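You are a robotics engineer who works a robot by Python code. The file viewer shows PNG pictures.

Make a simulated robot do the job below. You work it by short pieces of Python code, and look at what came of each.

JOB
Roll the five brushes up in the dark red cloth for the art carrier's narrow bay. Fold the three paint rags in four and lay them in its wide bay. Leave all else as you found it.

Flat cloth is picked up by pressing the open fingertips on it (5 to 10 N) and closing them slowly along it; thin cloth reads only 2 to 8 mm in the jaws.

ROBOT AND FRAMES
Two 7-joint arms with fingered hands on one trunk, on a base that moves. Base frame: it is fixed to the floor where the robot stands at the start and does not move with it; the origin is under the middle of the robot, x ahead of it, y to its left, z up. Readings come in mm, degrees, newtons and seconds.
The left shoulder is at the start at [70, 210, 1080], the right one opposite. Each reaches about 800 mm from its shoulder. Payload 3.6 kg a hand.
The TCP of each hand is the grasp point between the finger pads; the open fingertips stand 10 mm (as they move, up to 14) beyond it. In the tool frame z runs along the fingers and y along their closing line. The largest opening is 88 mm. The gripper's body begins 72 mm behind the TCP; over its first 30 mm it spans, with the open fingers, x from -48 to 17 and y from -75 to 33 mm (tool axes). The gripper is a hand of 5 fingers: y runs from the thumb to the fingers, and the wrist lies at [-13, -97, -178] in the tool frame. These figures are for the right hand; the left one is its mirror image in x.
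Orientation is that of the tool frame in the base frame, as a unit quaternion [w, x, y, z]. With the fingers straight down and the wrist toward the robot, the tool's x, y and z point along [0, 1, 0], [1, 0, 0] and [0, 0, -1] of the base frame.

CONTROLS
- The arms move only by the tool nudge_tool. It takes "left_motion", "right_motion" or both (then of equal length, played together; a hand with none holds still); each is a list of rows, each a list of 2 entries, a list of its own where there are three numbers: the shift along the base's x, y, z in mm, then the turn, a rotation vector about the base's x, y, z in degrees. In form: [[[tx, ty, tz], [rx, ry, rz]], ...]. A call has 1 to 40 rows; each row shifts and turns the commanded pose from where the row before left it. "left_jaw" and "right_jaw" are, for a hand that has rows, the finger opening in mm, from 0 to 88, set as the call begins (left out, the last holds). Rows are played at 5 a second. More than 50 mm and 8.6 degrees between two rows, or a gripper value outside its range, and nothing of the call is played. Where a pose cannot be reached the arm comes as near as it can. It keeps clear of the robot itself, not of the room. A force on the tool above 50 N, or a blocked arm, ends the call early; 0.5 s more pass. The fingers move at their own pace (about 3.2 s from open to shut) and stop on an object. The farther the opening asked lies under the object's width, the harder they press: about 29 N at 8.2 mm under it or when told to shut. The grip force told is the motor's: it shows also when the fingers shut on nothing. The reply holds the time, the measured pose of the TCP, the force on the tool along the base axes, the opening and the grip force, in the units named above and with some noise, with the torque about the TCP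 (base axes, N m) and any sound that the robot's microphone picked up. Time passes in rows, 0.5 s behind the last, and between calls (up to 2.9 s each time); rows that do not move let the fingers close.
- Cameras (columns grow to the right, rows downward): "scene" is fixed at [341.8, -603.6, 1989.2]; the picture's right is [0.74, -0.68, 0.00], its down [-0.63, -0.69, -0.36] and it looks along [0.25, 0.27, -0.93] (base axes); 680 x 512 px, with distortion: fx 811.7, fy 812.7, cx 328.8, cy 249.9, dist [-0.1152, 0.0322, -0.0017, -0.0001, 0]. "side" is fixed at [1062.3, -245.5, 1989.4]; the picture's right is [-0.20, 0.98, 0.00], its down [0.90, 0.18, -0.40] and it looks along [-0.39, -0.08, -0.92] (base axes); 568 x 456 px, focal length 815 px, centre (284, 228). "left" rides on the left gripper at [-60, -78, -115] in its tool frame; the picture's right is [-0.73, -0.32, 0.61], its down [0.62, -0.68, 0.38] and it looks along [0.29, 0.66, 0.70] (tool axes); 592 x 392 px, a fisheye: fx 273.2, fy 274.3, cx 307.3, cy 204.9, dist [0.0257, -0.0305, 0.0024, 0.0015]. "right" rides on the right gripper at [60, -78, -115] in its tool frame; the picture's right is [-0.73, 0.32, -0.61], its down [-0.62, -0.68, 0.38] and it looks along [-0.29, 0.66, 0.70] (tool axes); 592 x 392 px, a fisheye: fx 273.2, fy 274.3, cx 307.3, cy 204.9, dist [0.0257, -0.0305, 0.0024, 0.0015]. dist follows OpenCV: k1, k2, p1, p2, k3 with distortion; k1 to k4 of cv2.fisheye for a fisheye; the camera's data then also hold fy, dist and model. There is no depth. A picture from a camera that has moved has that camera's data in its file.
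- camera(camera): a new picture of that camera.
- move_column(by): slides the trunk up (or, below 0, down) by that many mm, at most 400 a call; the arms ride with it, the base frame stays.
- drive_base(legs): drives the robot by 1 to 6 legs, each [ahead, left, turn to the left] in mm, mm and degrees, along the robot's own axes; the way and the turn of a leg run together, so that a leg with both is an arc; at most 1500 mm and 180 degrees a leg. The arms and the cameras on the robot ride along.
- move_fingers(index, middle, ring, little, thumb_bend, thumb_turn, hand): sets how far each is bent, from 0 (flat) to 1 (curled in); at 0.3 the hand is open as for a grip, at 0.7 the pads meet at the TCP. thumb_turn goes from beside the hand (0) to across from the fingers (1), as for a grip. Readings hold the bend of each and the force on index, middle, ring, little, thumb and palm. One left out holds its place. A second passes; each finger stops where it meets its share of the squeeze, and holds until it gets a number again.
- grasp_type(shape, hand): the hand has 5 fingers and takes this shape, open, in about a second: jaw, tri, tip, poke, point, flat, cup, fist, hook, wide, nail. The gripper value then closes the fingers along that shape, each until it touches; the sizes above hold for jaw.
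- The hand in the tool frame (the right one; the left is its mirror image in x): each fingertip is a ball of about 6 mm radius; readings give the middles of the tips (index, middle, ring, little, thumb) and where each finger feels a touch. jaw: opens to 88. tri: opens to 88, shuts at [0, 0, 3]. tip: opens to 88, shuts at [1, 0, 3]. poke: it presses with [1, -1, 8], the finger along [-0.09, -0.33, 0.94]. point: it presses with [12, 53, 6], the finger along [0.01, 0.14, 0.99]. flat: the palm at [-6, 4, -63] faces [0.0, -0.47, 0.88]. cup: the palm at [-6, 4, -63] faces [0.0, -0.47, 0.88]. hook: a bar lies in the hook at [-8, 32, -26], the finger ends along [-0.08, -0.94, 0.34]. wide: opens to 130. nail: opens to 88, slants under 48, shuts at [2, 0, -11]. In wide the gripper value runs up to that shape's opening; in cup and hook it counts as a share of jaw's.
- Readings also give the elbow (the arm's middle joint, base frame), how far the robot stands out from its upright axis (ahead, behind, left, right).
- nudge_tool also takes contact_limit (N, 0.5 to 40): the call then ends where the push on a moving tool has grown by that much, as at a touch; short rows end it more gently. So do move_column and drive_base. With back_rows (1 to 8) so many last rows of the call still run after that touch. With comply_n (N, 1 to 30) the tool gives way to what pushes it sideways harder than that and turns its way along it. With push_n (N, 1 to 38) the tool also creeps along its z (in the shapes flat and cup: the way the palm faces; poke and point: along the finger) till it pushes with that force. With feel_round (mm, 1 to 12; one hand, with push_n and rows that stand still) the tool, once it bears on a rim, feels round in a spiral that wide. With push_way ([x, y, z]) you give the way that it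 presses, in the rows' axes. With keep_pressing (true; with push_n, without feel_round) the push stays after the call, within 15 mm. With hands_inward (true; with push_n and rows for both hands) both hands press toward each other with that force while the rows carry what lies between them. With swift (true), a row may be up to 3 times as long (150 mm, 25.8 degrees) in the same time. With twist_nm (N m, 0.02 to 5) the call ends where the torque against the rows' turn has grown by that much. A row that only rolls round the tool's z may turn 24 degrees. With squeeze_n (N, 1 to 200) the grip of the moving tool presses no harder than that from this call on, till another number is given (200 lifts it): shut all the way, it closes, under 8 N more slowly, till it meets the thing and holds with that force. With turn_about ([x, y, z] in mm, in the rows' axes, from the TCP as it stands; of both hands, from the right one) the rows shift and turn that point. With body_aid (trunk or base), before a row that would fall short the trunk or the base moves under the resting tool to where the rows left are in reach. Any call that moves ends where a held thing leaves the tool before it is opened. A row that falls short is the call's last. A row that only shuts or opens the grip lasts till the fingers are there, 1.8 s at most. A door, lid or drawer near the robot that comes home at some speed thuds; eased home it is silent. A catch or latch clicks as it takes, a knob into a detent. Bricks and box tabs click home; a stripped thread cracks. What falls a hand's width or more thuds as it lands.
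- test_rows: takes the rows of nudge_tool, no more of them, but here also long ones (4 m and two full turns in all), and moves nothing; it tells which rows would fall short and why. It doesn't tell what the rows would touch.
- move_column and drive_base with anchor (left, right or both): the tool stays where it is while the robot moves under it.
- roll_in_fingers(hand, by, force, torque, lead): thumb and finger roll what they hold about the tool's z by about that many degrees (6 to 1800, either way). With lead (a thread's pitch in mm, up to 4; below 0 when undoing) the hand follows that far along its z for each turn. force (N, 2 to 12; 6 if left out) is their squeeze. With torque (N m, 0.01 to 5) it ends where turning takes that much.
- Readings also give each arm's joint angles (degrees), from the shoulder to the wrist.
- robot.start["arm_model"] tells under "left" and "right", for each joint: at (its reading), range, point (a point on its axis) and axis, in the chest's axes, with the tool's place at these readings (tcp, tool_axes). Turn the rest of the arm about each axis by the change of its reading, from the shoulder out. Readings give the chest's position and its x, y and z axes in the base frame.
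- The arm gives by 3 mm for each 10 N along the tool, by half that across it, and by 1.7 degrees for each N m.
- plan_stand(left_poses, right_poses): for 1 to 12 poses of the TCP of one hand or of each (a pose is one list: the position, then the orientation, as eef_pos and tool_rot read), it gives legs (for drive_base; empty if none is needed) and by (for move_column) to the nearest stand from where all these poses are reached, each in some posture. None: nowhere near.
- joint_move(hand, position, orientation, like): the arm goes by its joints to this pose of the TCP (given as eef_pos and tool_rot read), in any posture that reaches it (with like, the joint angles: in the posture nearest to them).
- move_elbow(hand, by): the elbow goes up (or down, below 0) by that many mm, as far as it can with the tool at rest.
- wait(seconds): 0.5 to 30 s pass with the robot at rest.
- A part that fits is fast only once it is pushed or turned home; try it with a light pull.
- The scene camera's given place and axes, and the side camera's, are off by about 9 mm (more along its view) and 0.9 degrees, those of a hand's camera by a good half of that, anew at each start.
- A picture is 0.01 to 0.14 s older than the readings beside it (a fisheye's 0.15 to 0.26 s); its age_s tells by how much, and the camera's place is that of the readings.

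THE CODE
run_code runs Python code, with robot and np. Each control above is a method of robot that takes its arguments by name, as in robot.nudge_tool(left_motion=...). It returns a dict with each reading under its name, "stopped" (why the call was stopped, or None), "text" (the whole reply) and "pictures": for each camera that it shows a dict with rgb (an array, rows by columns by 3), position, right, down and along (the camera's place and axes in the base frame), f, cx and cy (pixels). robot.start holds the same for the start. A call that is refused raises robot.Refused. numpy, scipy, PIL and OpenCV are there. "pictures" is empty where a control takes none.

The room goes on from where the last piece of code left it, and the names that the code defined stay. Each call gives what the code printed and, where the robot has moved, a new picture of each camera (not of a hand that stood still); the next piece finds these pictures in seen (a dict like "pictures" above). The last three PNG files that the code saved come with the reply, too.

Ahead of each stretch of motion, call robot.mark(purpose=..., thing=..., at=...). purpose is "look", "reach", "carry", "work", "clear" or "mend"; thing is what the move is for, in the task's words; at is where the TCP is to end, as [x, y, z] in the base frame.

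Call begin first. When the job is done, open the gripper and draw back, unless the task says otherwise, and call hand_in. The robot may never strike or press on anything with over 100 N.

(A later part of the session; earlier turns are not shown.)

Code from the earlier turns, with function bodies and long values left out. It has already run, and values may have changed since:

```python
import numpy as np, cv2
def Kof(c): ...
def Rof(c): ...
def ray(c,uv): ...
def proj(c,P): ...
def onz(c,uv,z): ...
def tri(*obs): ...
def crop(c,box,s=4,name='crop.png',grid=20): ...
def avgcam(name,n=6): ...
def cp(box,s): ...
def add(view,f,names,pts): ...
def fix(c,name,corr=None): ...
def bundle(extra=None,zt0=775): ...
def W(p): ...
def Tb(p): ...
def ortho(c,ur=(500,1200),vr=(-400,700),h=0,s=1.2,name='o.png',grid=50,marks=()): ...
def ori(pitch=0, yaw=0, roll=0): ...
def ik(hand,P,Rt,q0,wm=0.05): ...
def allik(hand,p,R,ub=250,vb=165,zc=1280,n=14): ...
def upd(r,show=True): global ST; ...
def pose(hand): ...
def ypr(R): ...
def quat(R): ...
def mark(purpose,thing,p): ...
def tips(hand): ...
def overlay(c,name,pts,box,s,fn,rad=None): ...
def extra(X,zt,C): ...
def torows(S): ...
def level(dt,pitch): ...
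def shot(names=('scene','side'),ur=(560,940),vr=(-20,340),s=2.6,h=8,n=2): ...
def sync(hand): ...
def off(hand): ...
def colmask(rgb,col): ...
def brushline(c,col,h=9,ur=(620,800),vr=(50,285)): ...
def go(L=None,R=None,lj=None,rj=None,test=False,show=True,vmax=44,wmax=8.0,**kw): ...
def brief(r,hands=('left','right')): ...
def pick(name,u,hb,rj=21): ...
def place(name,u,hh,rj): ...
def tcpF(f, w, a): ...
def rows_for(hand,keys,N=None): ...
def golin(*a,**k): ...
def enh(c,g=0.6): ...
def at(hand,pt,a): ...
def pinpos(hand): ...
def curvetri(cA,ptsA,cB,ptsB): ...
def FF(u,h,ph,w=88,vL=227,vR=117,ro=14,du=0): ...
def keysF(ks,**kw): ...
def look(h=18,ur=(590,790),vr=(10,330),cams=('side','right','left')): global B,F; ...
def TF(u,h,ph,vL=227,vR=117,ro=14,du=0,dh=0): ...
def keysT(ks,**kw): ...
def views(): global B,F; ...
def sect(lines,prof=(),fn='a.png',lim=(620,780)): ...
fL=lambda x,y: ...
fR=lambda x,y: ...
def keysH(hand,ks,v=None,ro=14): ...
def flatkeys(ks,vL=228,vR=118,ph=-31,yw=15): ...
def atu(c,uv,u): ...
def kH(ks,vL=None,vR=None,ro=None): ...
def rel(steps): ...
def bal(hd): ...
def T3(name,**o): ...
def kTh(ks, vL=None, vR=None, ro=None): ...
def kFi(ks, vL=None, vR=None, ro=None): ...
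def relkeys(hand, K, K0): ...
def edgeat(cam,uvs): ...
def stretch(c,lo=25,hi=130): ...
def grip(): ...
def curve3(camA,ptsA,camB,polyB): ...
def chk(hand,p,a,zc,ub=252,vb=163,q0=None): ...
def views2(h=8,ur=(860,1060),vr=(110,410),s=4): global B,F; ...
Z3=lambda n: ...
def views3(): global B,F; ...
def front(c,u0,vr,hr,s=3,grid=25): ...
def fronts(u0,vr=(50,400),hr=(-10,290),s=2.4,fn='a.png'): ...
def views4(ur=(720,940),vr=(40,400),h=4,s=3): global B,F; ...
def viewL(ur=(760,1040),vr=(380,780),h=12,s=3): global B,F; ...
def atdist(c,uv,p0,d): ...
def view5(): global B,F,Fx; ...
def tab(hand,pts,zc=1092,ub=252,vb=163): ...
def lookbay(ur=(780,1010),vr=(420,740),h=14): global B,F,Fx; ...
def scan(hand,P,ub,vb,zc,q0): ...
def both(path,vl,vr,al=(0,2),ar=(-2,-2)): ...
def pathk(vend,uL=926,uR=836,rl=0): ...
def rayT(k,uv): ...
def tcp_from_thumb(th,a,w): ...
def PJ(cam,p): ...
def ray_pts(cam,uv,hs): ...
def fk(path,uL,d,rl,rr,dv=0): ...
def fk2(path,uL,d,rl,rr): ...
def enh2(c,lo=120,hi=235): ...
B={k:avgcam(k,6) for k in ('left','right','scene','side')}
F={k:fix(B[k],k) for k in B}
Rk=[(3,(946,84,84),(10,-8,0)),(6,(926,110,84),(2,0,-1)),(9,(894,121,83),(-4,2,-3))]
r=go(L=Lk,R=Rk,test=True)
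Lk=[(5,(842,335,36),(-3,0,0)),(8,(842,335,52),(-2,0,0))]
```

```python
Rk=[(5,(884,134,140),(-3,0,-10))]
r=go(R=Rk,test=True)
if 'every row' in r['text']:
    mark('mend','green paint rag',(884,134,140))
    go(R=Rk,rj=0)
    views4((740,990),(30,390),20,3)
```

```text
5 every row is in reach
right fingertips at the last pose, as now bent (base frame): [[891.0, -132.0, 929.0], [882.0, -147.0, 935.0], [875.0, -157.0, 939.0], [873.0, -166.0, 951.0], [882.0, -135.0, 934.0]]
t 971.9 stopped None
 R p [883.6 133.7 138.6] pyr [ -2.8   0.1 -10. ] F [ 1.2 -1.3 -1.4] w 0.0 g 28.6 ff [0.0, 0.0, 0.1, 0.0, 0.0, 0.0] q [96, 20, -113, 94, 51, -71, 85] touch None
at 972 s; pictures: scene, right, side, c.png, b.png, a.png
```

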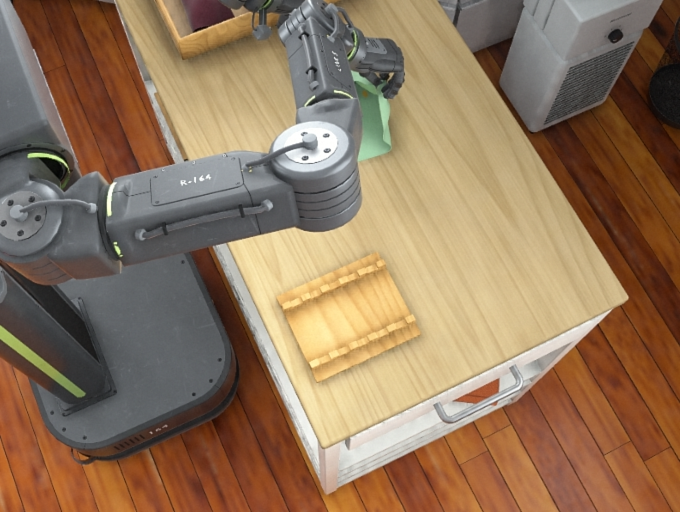

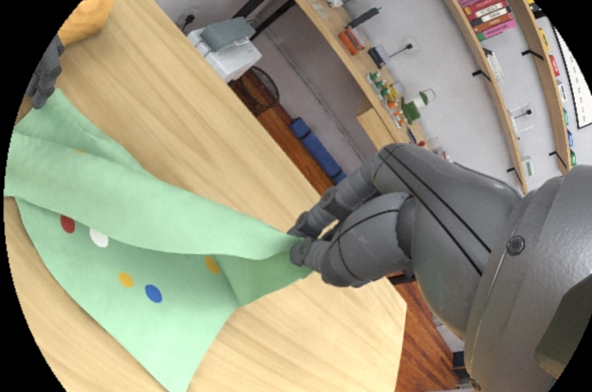

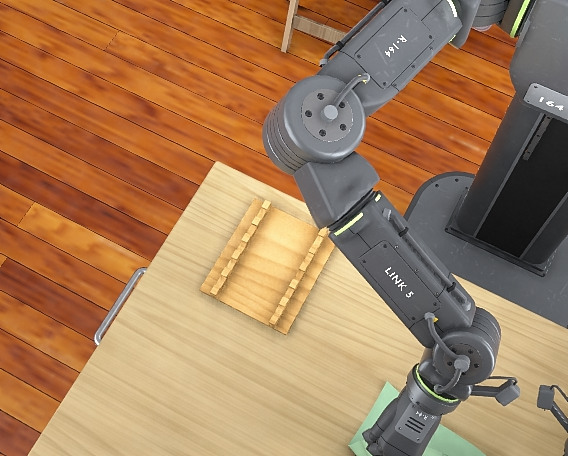

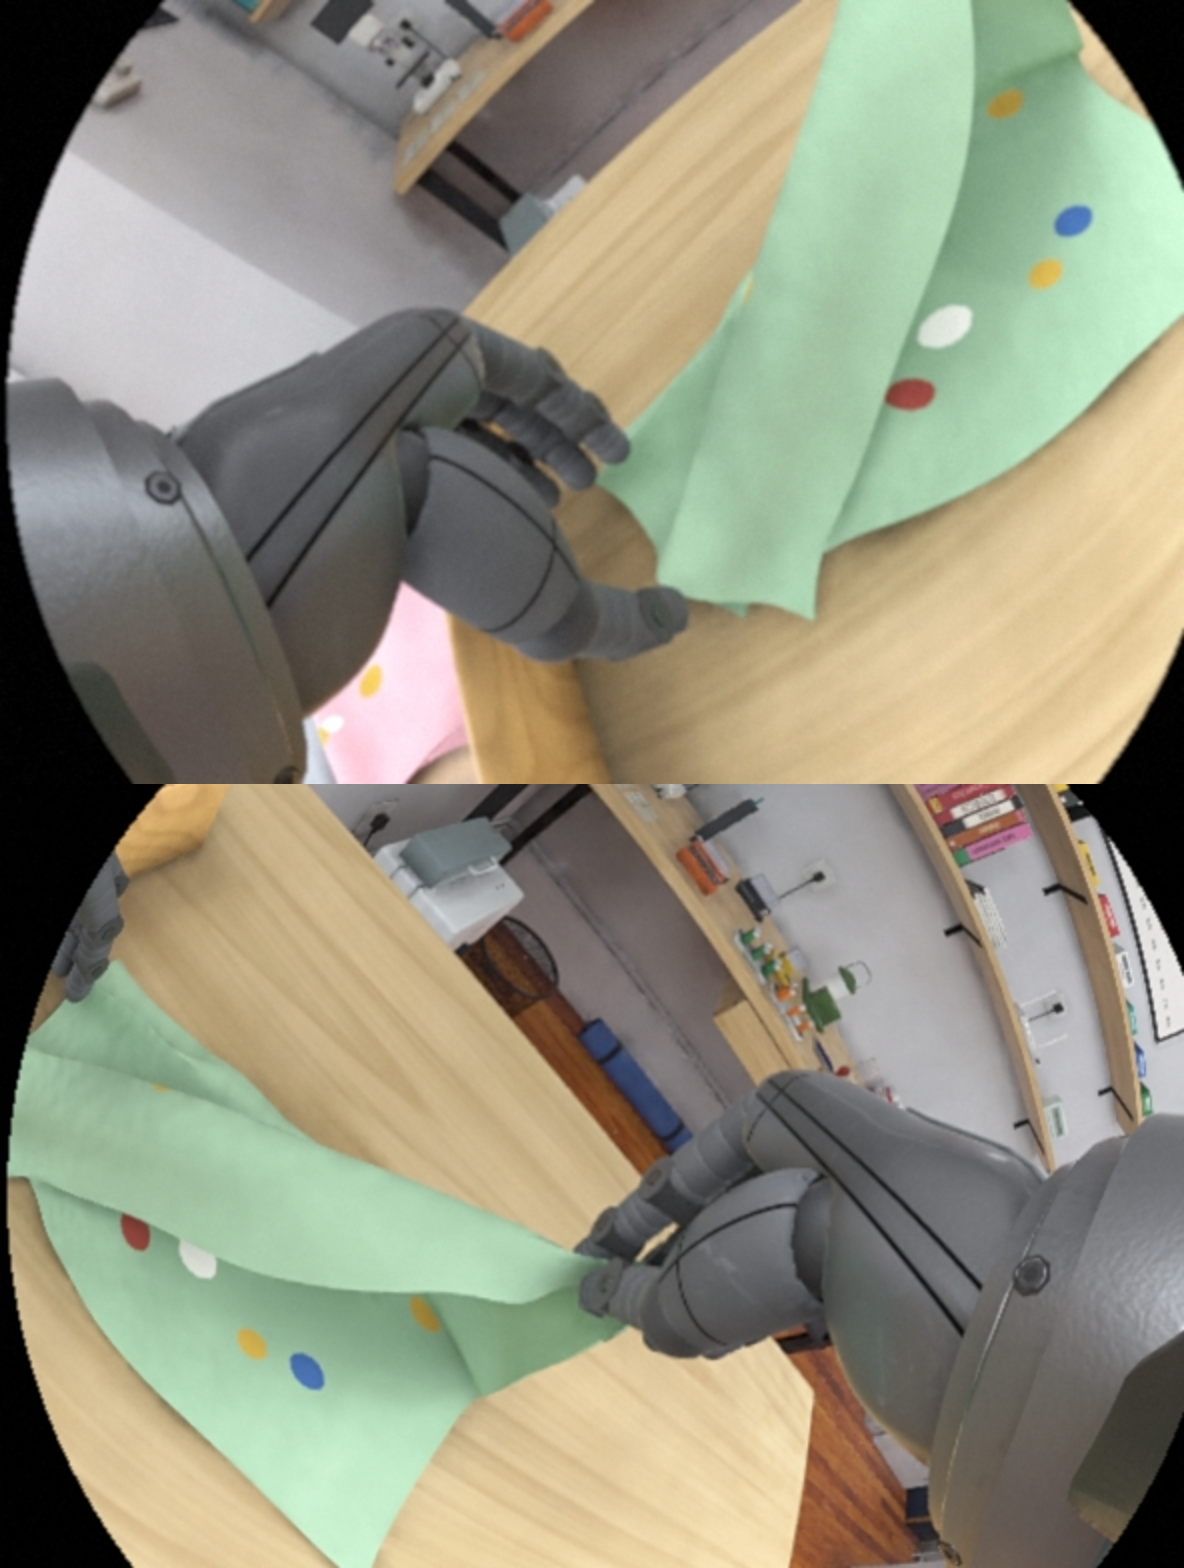

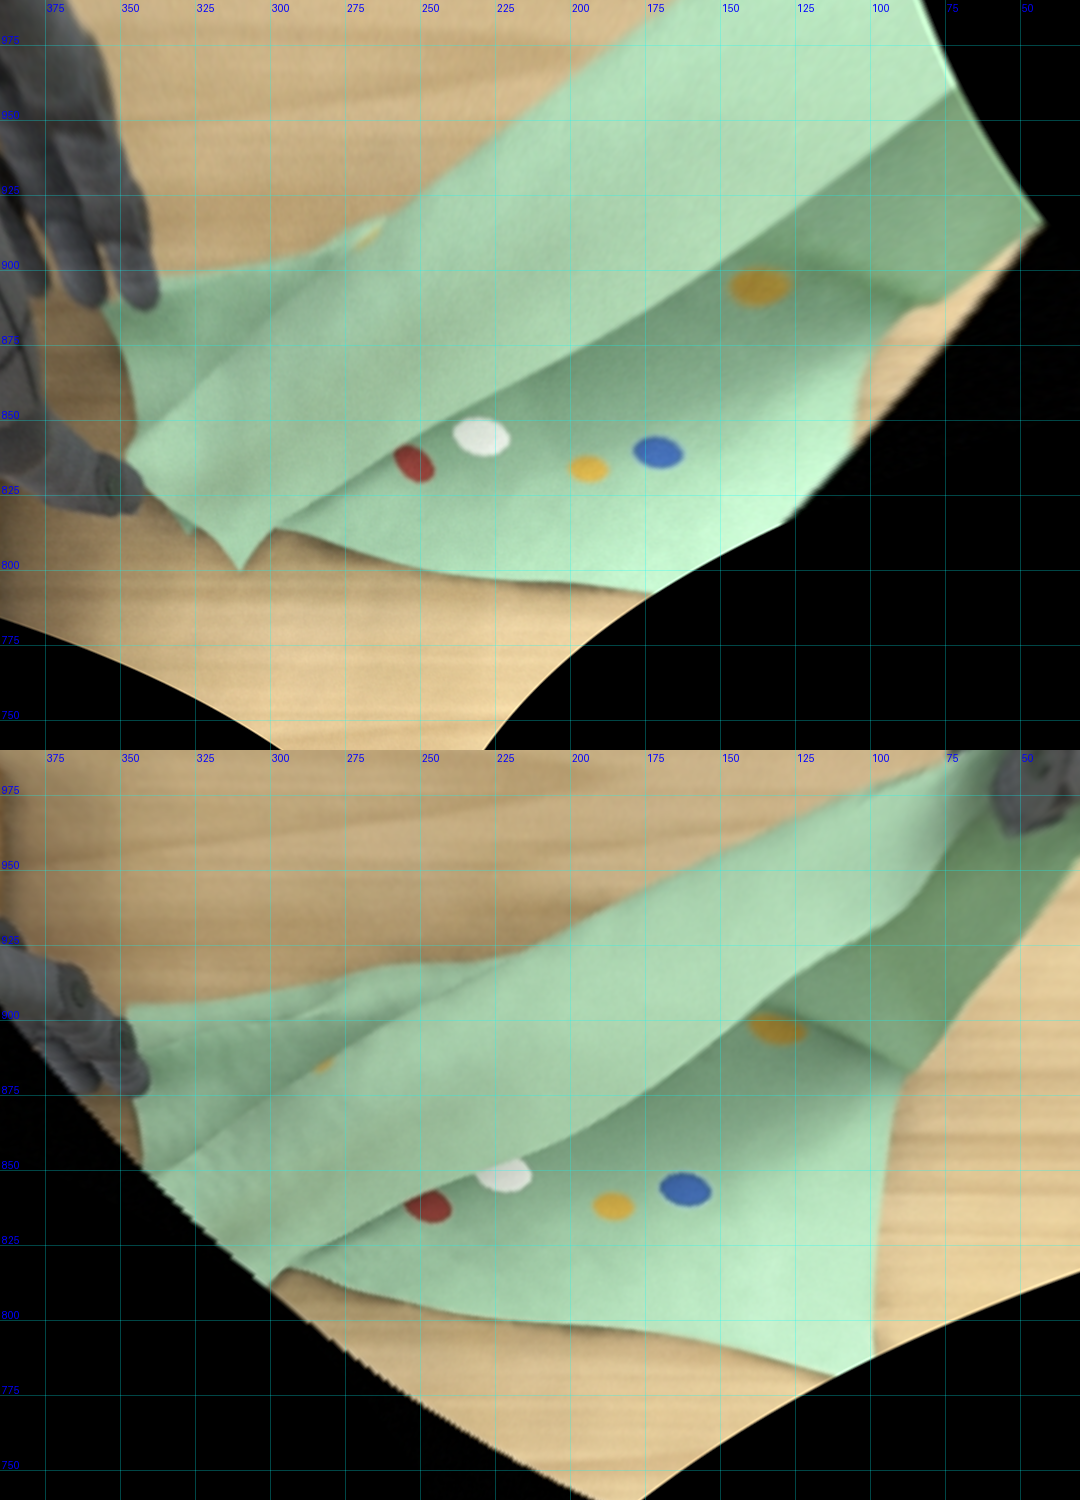

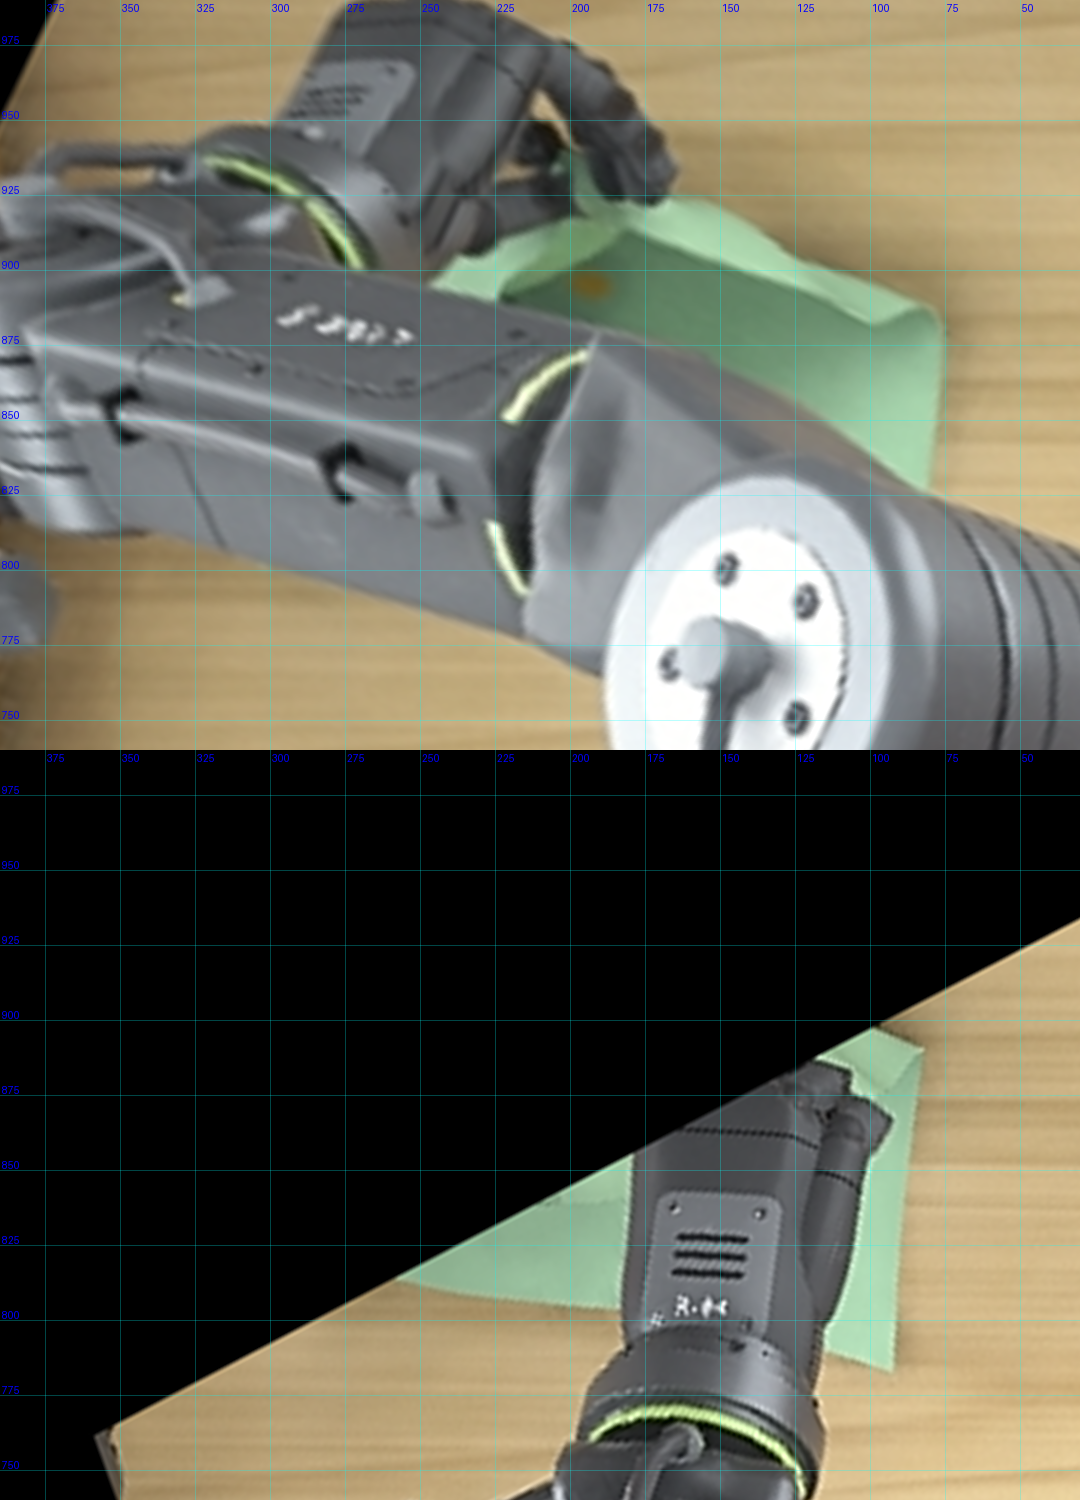

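```python
Fx=F
T3('yellow on crest',left=(374.3,145.5),right=(80,151.5))
def curve_match(camA,ptsA,camB,ptsB):
    # for each point in A find the height at which it projects onto polyline B
    out=[]
    PB=np.array(ptsB,float)
    for uv in ptsA:
        best=None
        for h in np.arange(4,130,1.0):
            q=ray_pts(camA,uv,[h])[0]; pb=PJ(camB,q)
            d=min(np.linalg.norm(pb-(a+np.clip((pb-a)@(b-a)/((b-a)@(b-a)),0,1)*(b-a))) for a,b in zip(PB[:-1],PB[1:]))
            if best is None or d<best[0]: best=(d,q)
        out.append(best); print(uv,best[1],round(best[0],1))
    return out
crop(enh2(B['left'],110,245),(280,60,480,330),5,'a.png',20)
crop(enh2(B['right'],110,245),(0,70,200,250),6,'b.png',20)
curve_match('left',[(331,288),(342,245),(353,195),(365,162)],'right',[(15,133),(45,140),(80,151),(120,164),(160,179)]);
```

```text
yellow on crest [866.7 269.4  61.2] [0.3, 0.3]
(331, 288) [845. 355.   4.] 8.4
(342, 245) [846. 321.  38.] 0.1
(353, 195) [851. 295.  60.] 0.2
(365, 162) [857. 279.  67.] 0.1
at 972 s; pictures: a.png, b.png
```

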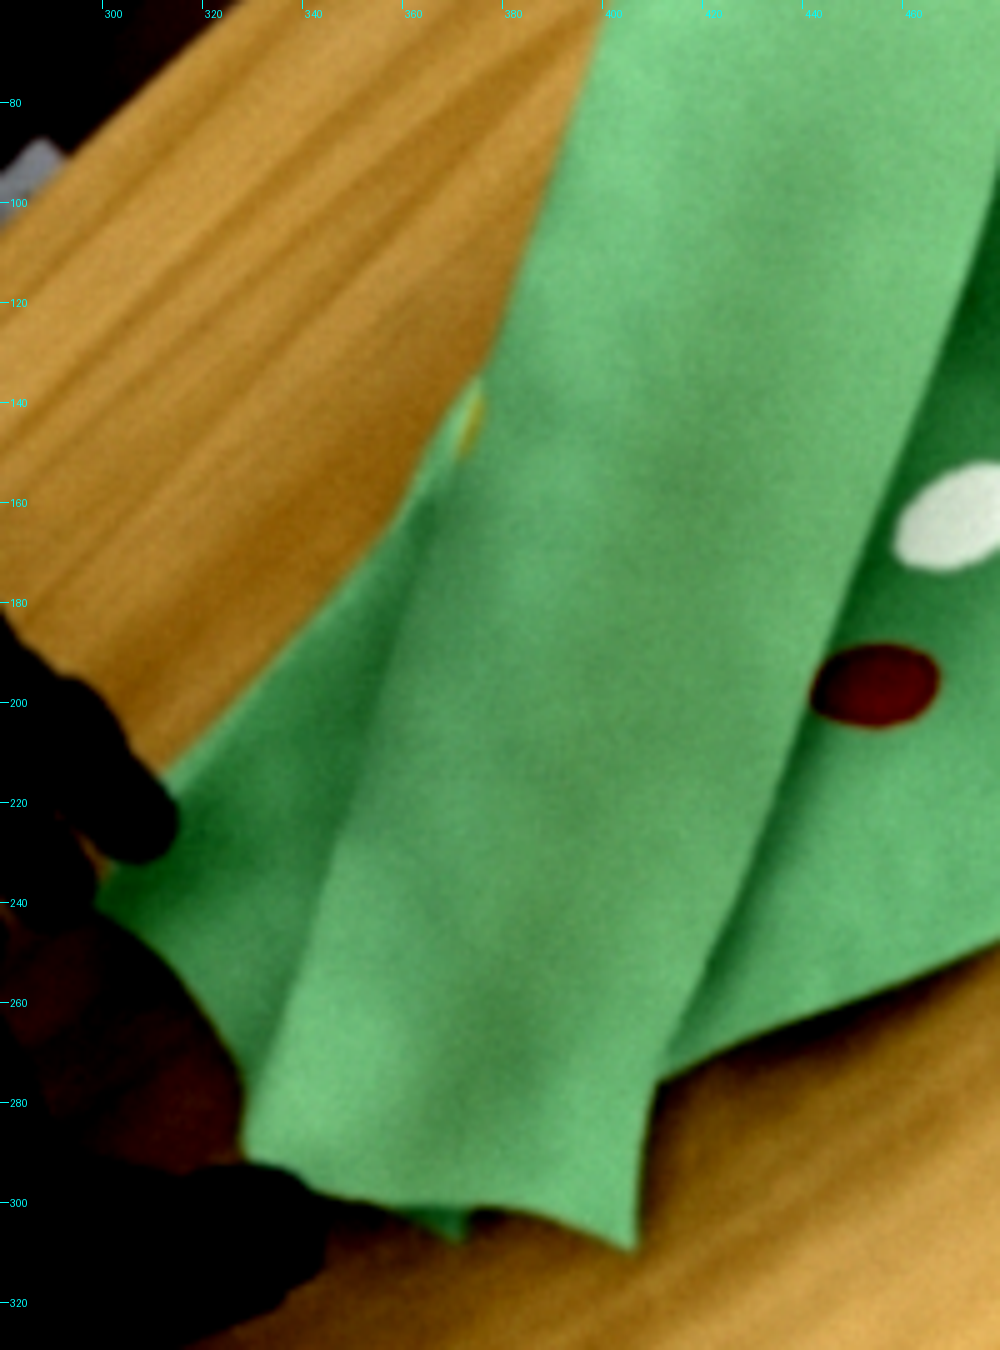

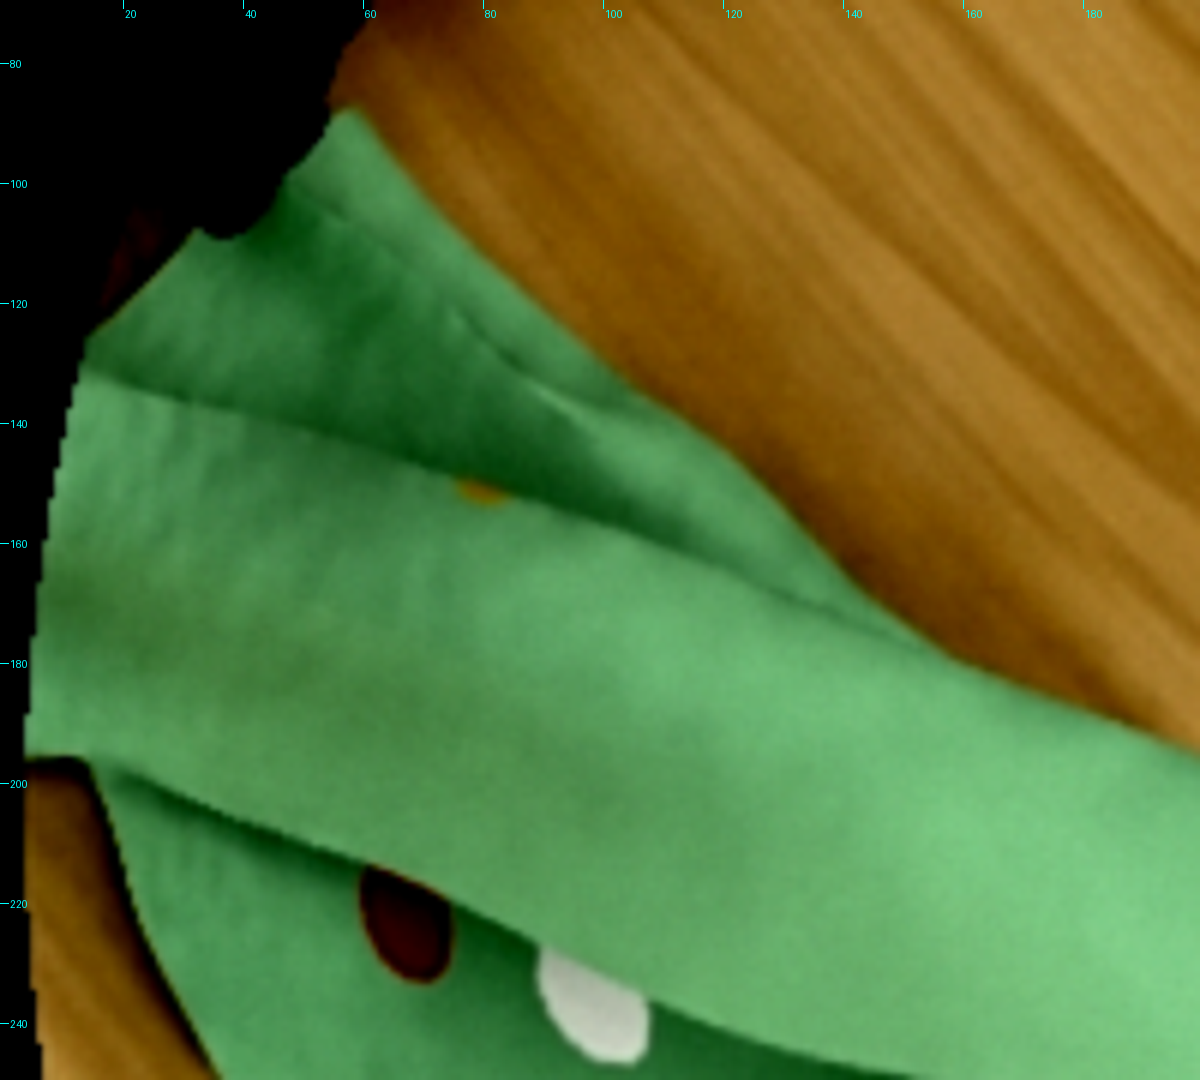

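```python
Lk=[(2,(843,322,44),(-2,5,0)),(4,(844,310,31),(-2,10,0))]
r=go(L=Lk,test=True)
if 'every row' in r['text']:
    mark('reach','green paint rag',(844,310,31))
    go(L=Lk,lj=42)
    r=robot.nudge_tool(left_motion=Z3(9),left_jaw=0); upd(r)
    print(tips('left').round(0))
    views4((740,990),(30,390),20,3)
```

```text
4 every row is in reach
left fingertips at the last pose, as now bent (base frame): [[925.0, 37.0, 824.0], [926.0, 51.0, 825.0], [928.0, 65.0, 828.0], [931.0, 78.0, 838.0], [871.0, 49.0, 824.0]]
t 973.3 stopped None
 L p [843.9 310.9  31.3] pyr [-1.6  9.9  0.1] F [0.1 0.3 0.8] w 42.0 g 0.1 ff [0.0, 0.1, 0.1, 0.0, 0.1, 0.0] q [70, 36, -99, 101, 29, -70, 93] touch None
t 977.1 stopped None
 L p [843.8 310.8  31.3] pyr [-1.6  9.8  0.1] F [0.1 0.1 1.1] w 0.0 g 28.6 ff [0.1, 0.2, 0.0, 0.1, 0.0, 0.0] q [70, 36, -99, 101, 29, -70, 92] touch None
 R p [883.7 133.5 138.6] pyr [ -2.8   0.1 -10. ] F [ 1.1 -1.1 -1.5] w 0.0 g 28.9 ff [0.0, 0.1, 0.0, 0.0, 0.0, 0.1] q [96, 20, -113, 94, 51, -71, 85] touch None
[[847. 306.  28.]
 [844. 321.  27.]
 [839. 333.  30.]
 [836. 346.  42.]
 [835. 308.  28.]]
at 977 s; pictures: scene, left, side, c.png, b.png, a.png
```

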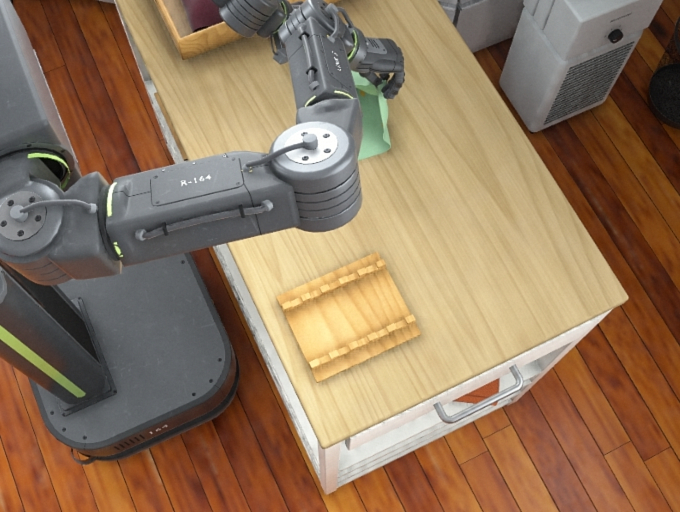

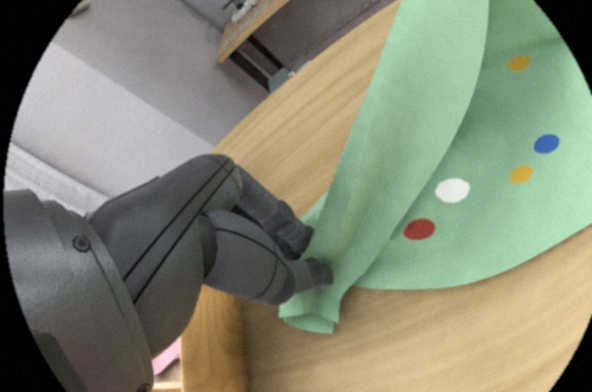

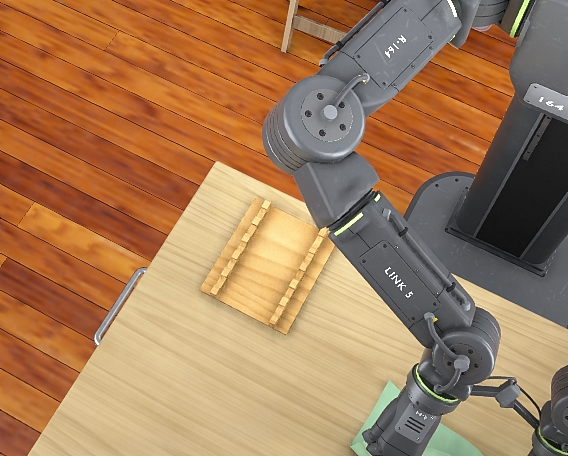

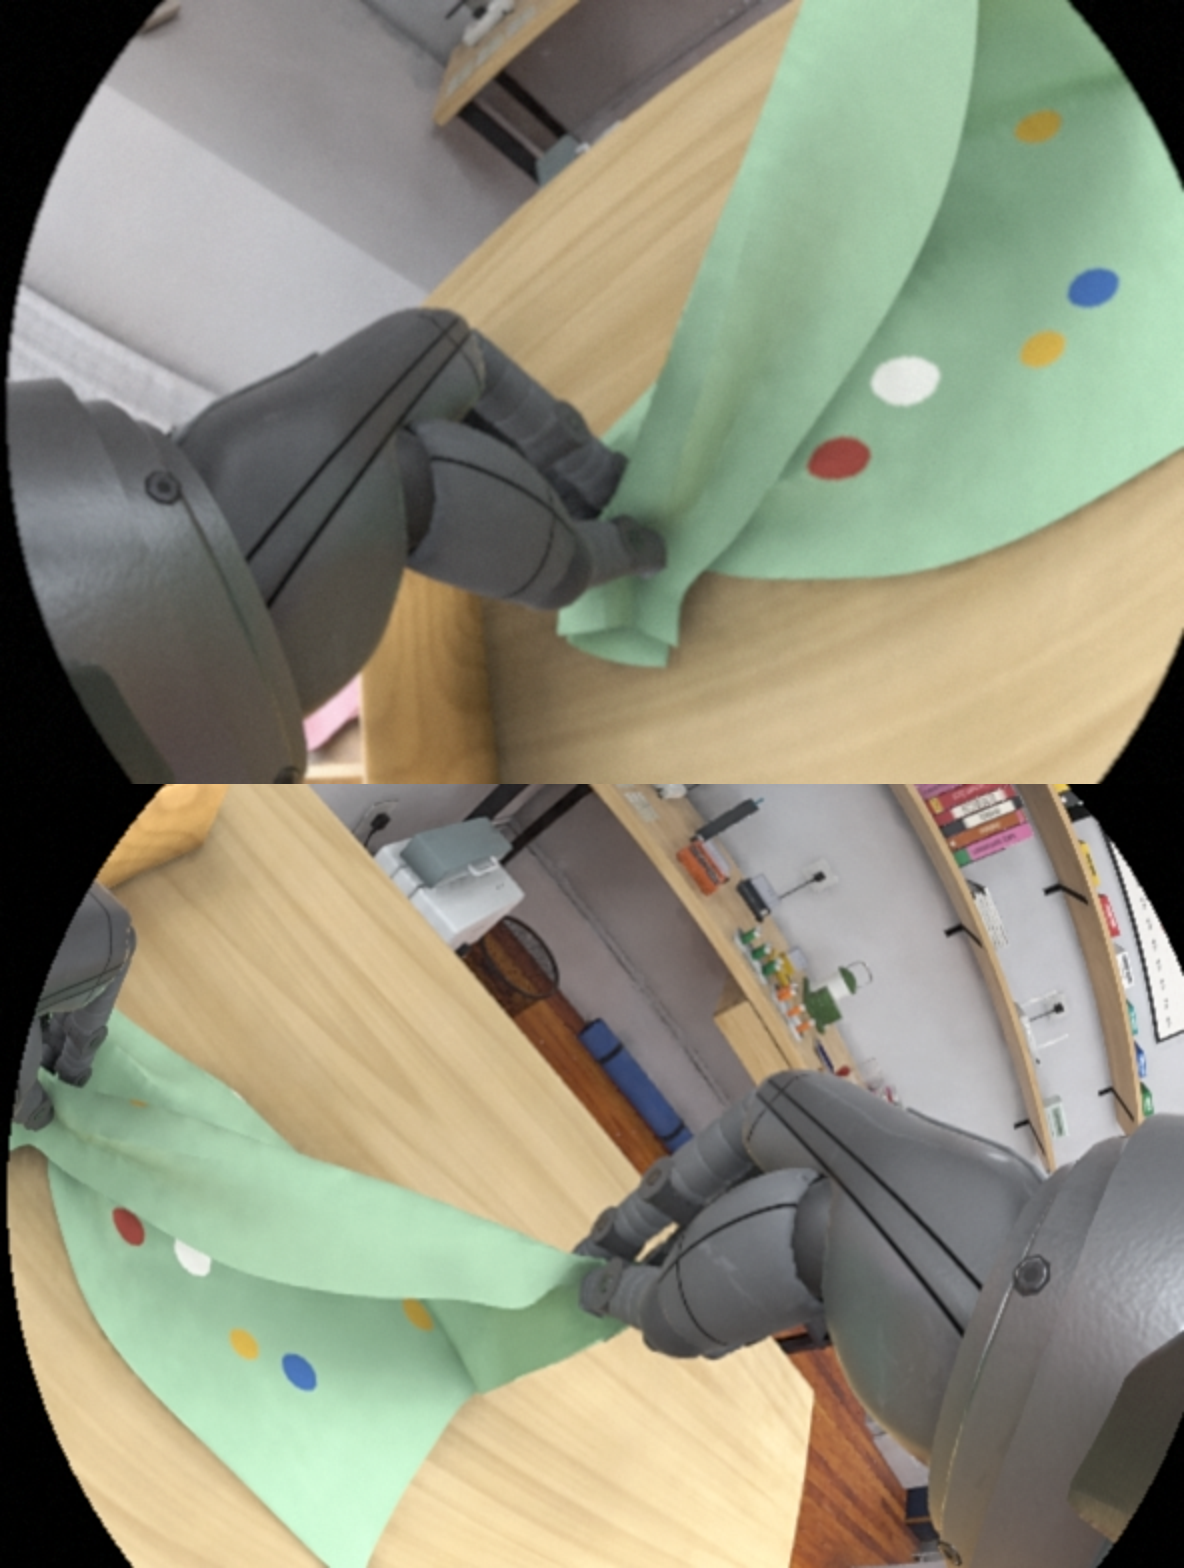

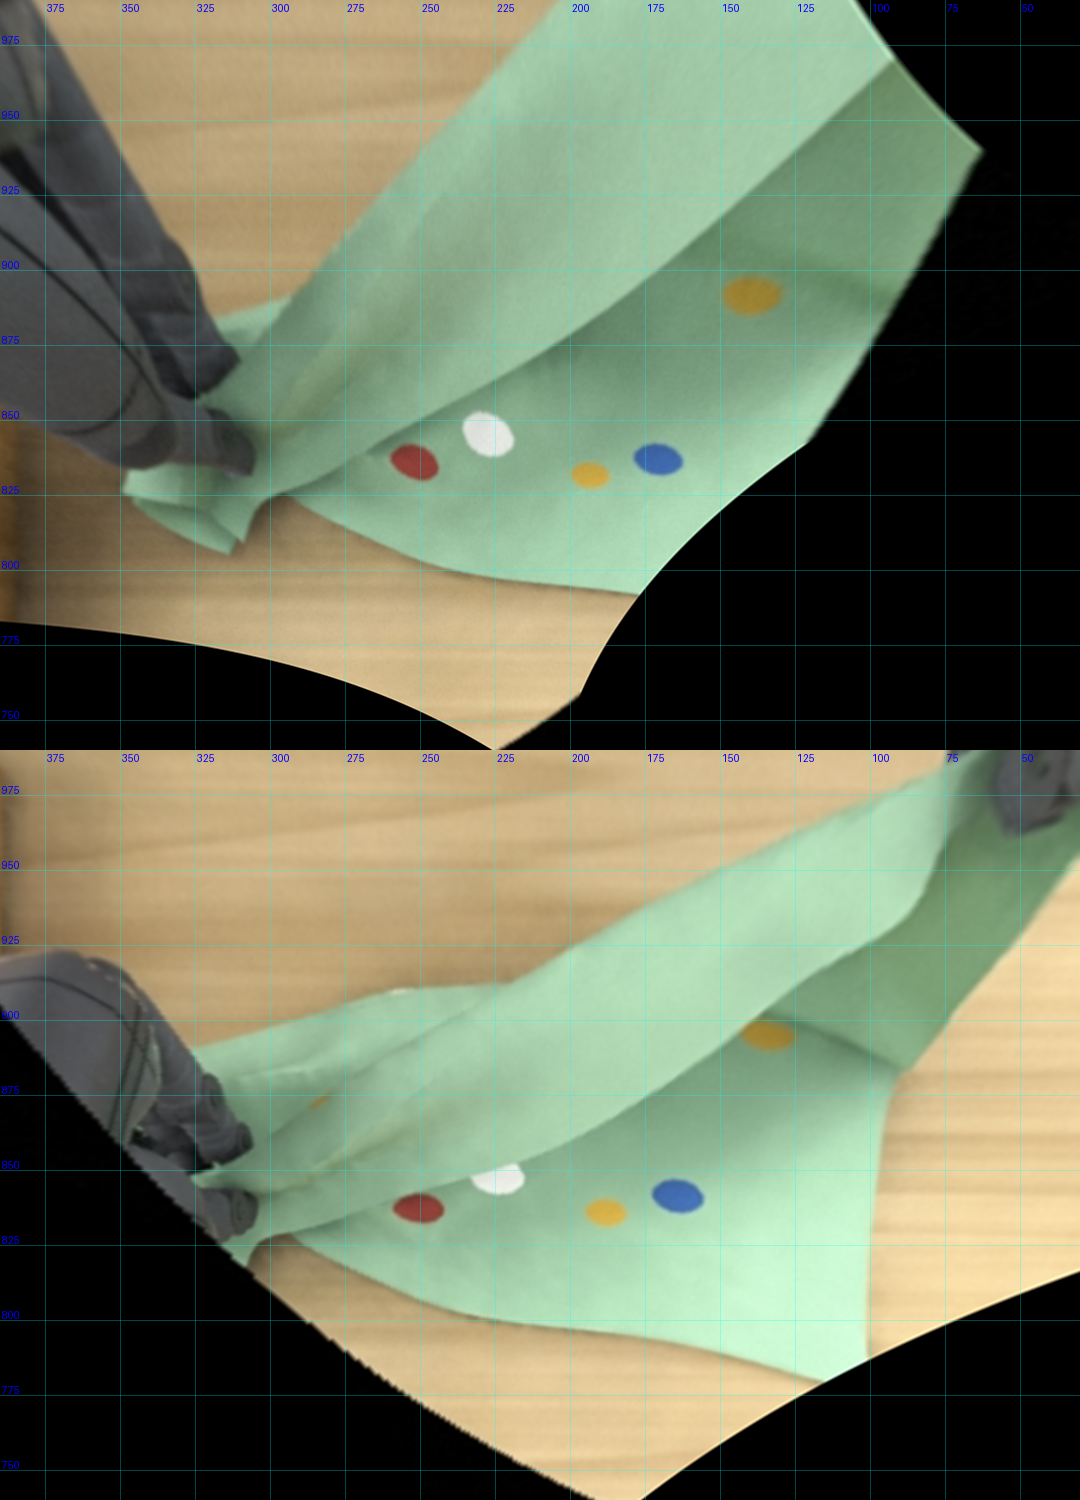

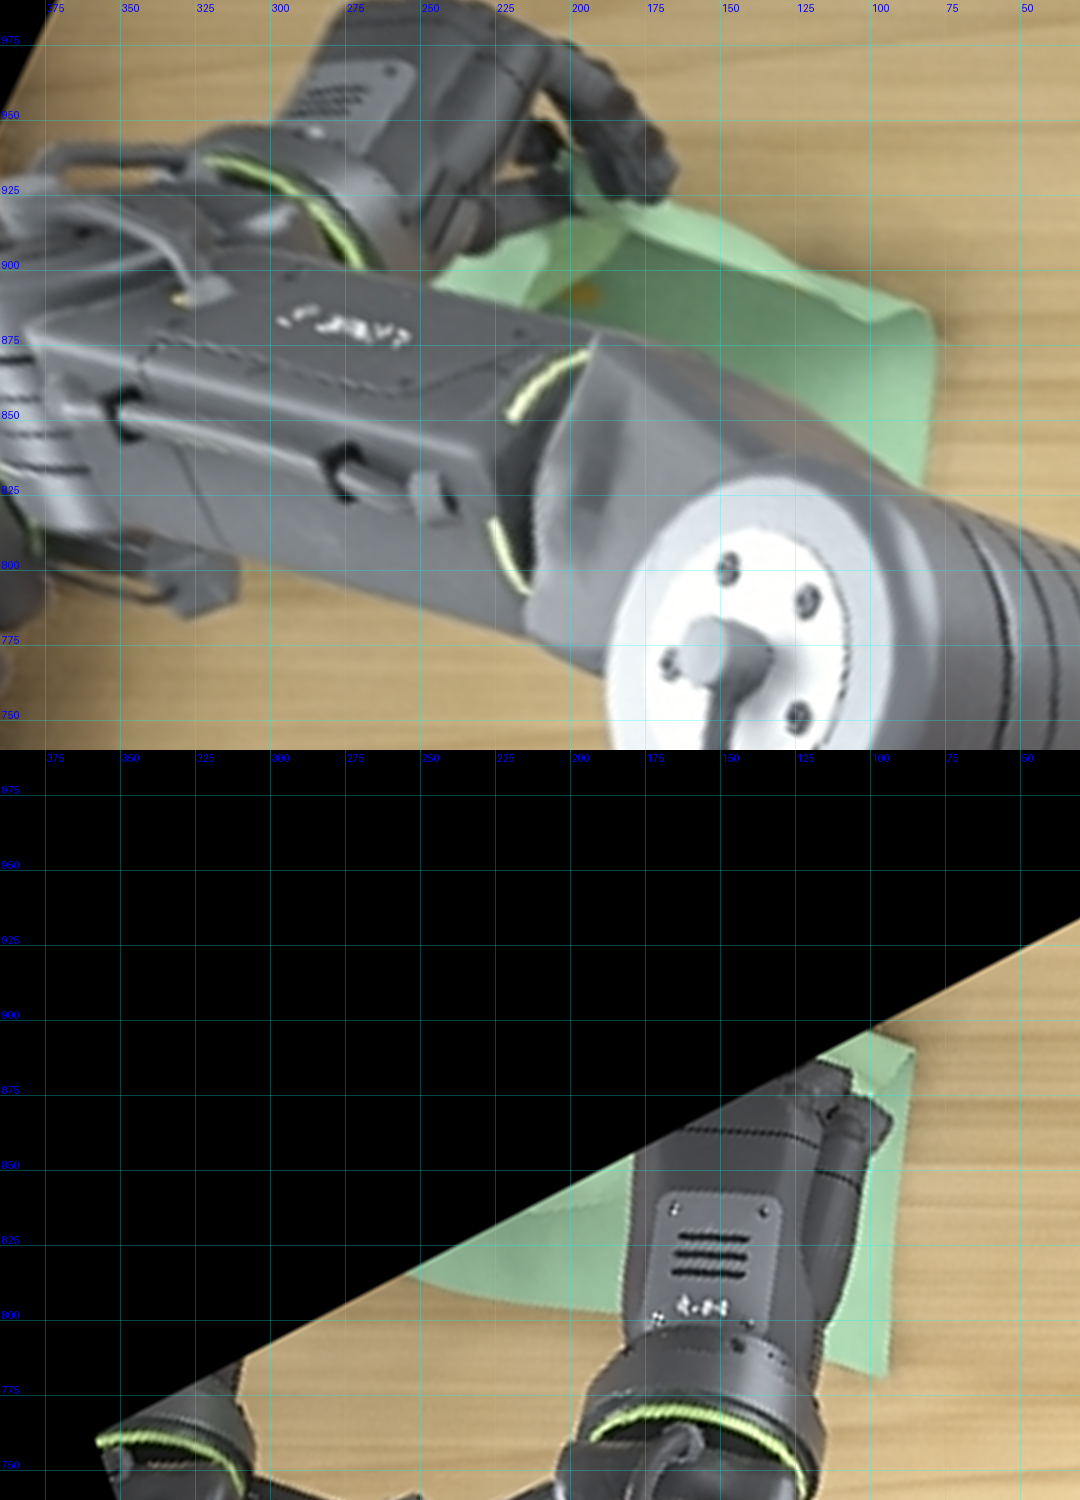

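```python
sync('left')
Lk=[(4,(858,316,72),(-2,6,-2))]; Rk=[(4,(884,126,132),(-3,0,-6))]
mark('mend','green paint rag',(858,316,72))
go(L=Lk,R=Rk,lj=0,rj=0)
views4((740,990),(30,390),6,3)
```

```text
t 978.5 stopped None
 L p [858.1 316.6  71.9] pyr [-2.1  6.4 -1.9] F [ 0.4 -0.7 -0.7] w 0.0 g 28.8 ff [0.0, 0.0, 0.0, 0.1, 0.0, 0.0] q [75, 39, -98, 103, 34, -67, 87] touch None
 R p [883.9 125.5 130.6] pyr [-2.8 -0.1 -5.9] F [ 1.2 -0.7 -0.4] w 0.0 g 28.9 ff [0.0, 0.0, 0.1, 0.1, 0.0, 0.0] q [95, 23, -112, 96, 49, -67, 87] touch None
at 979 s; pictures: scene, right, left, side, c.png, b.png, a.png
```

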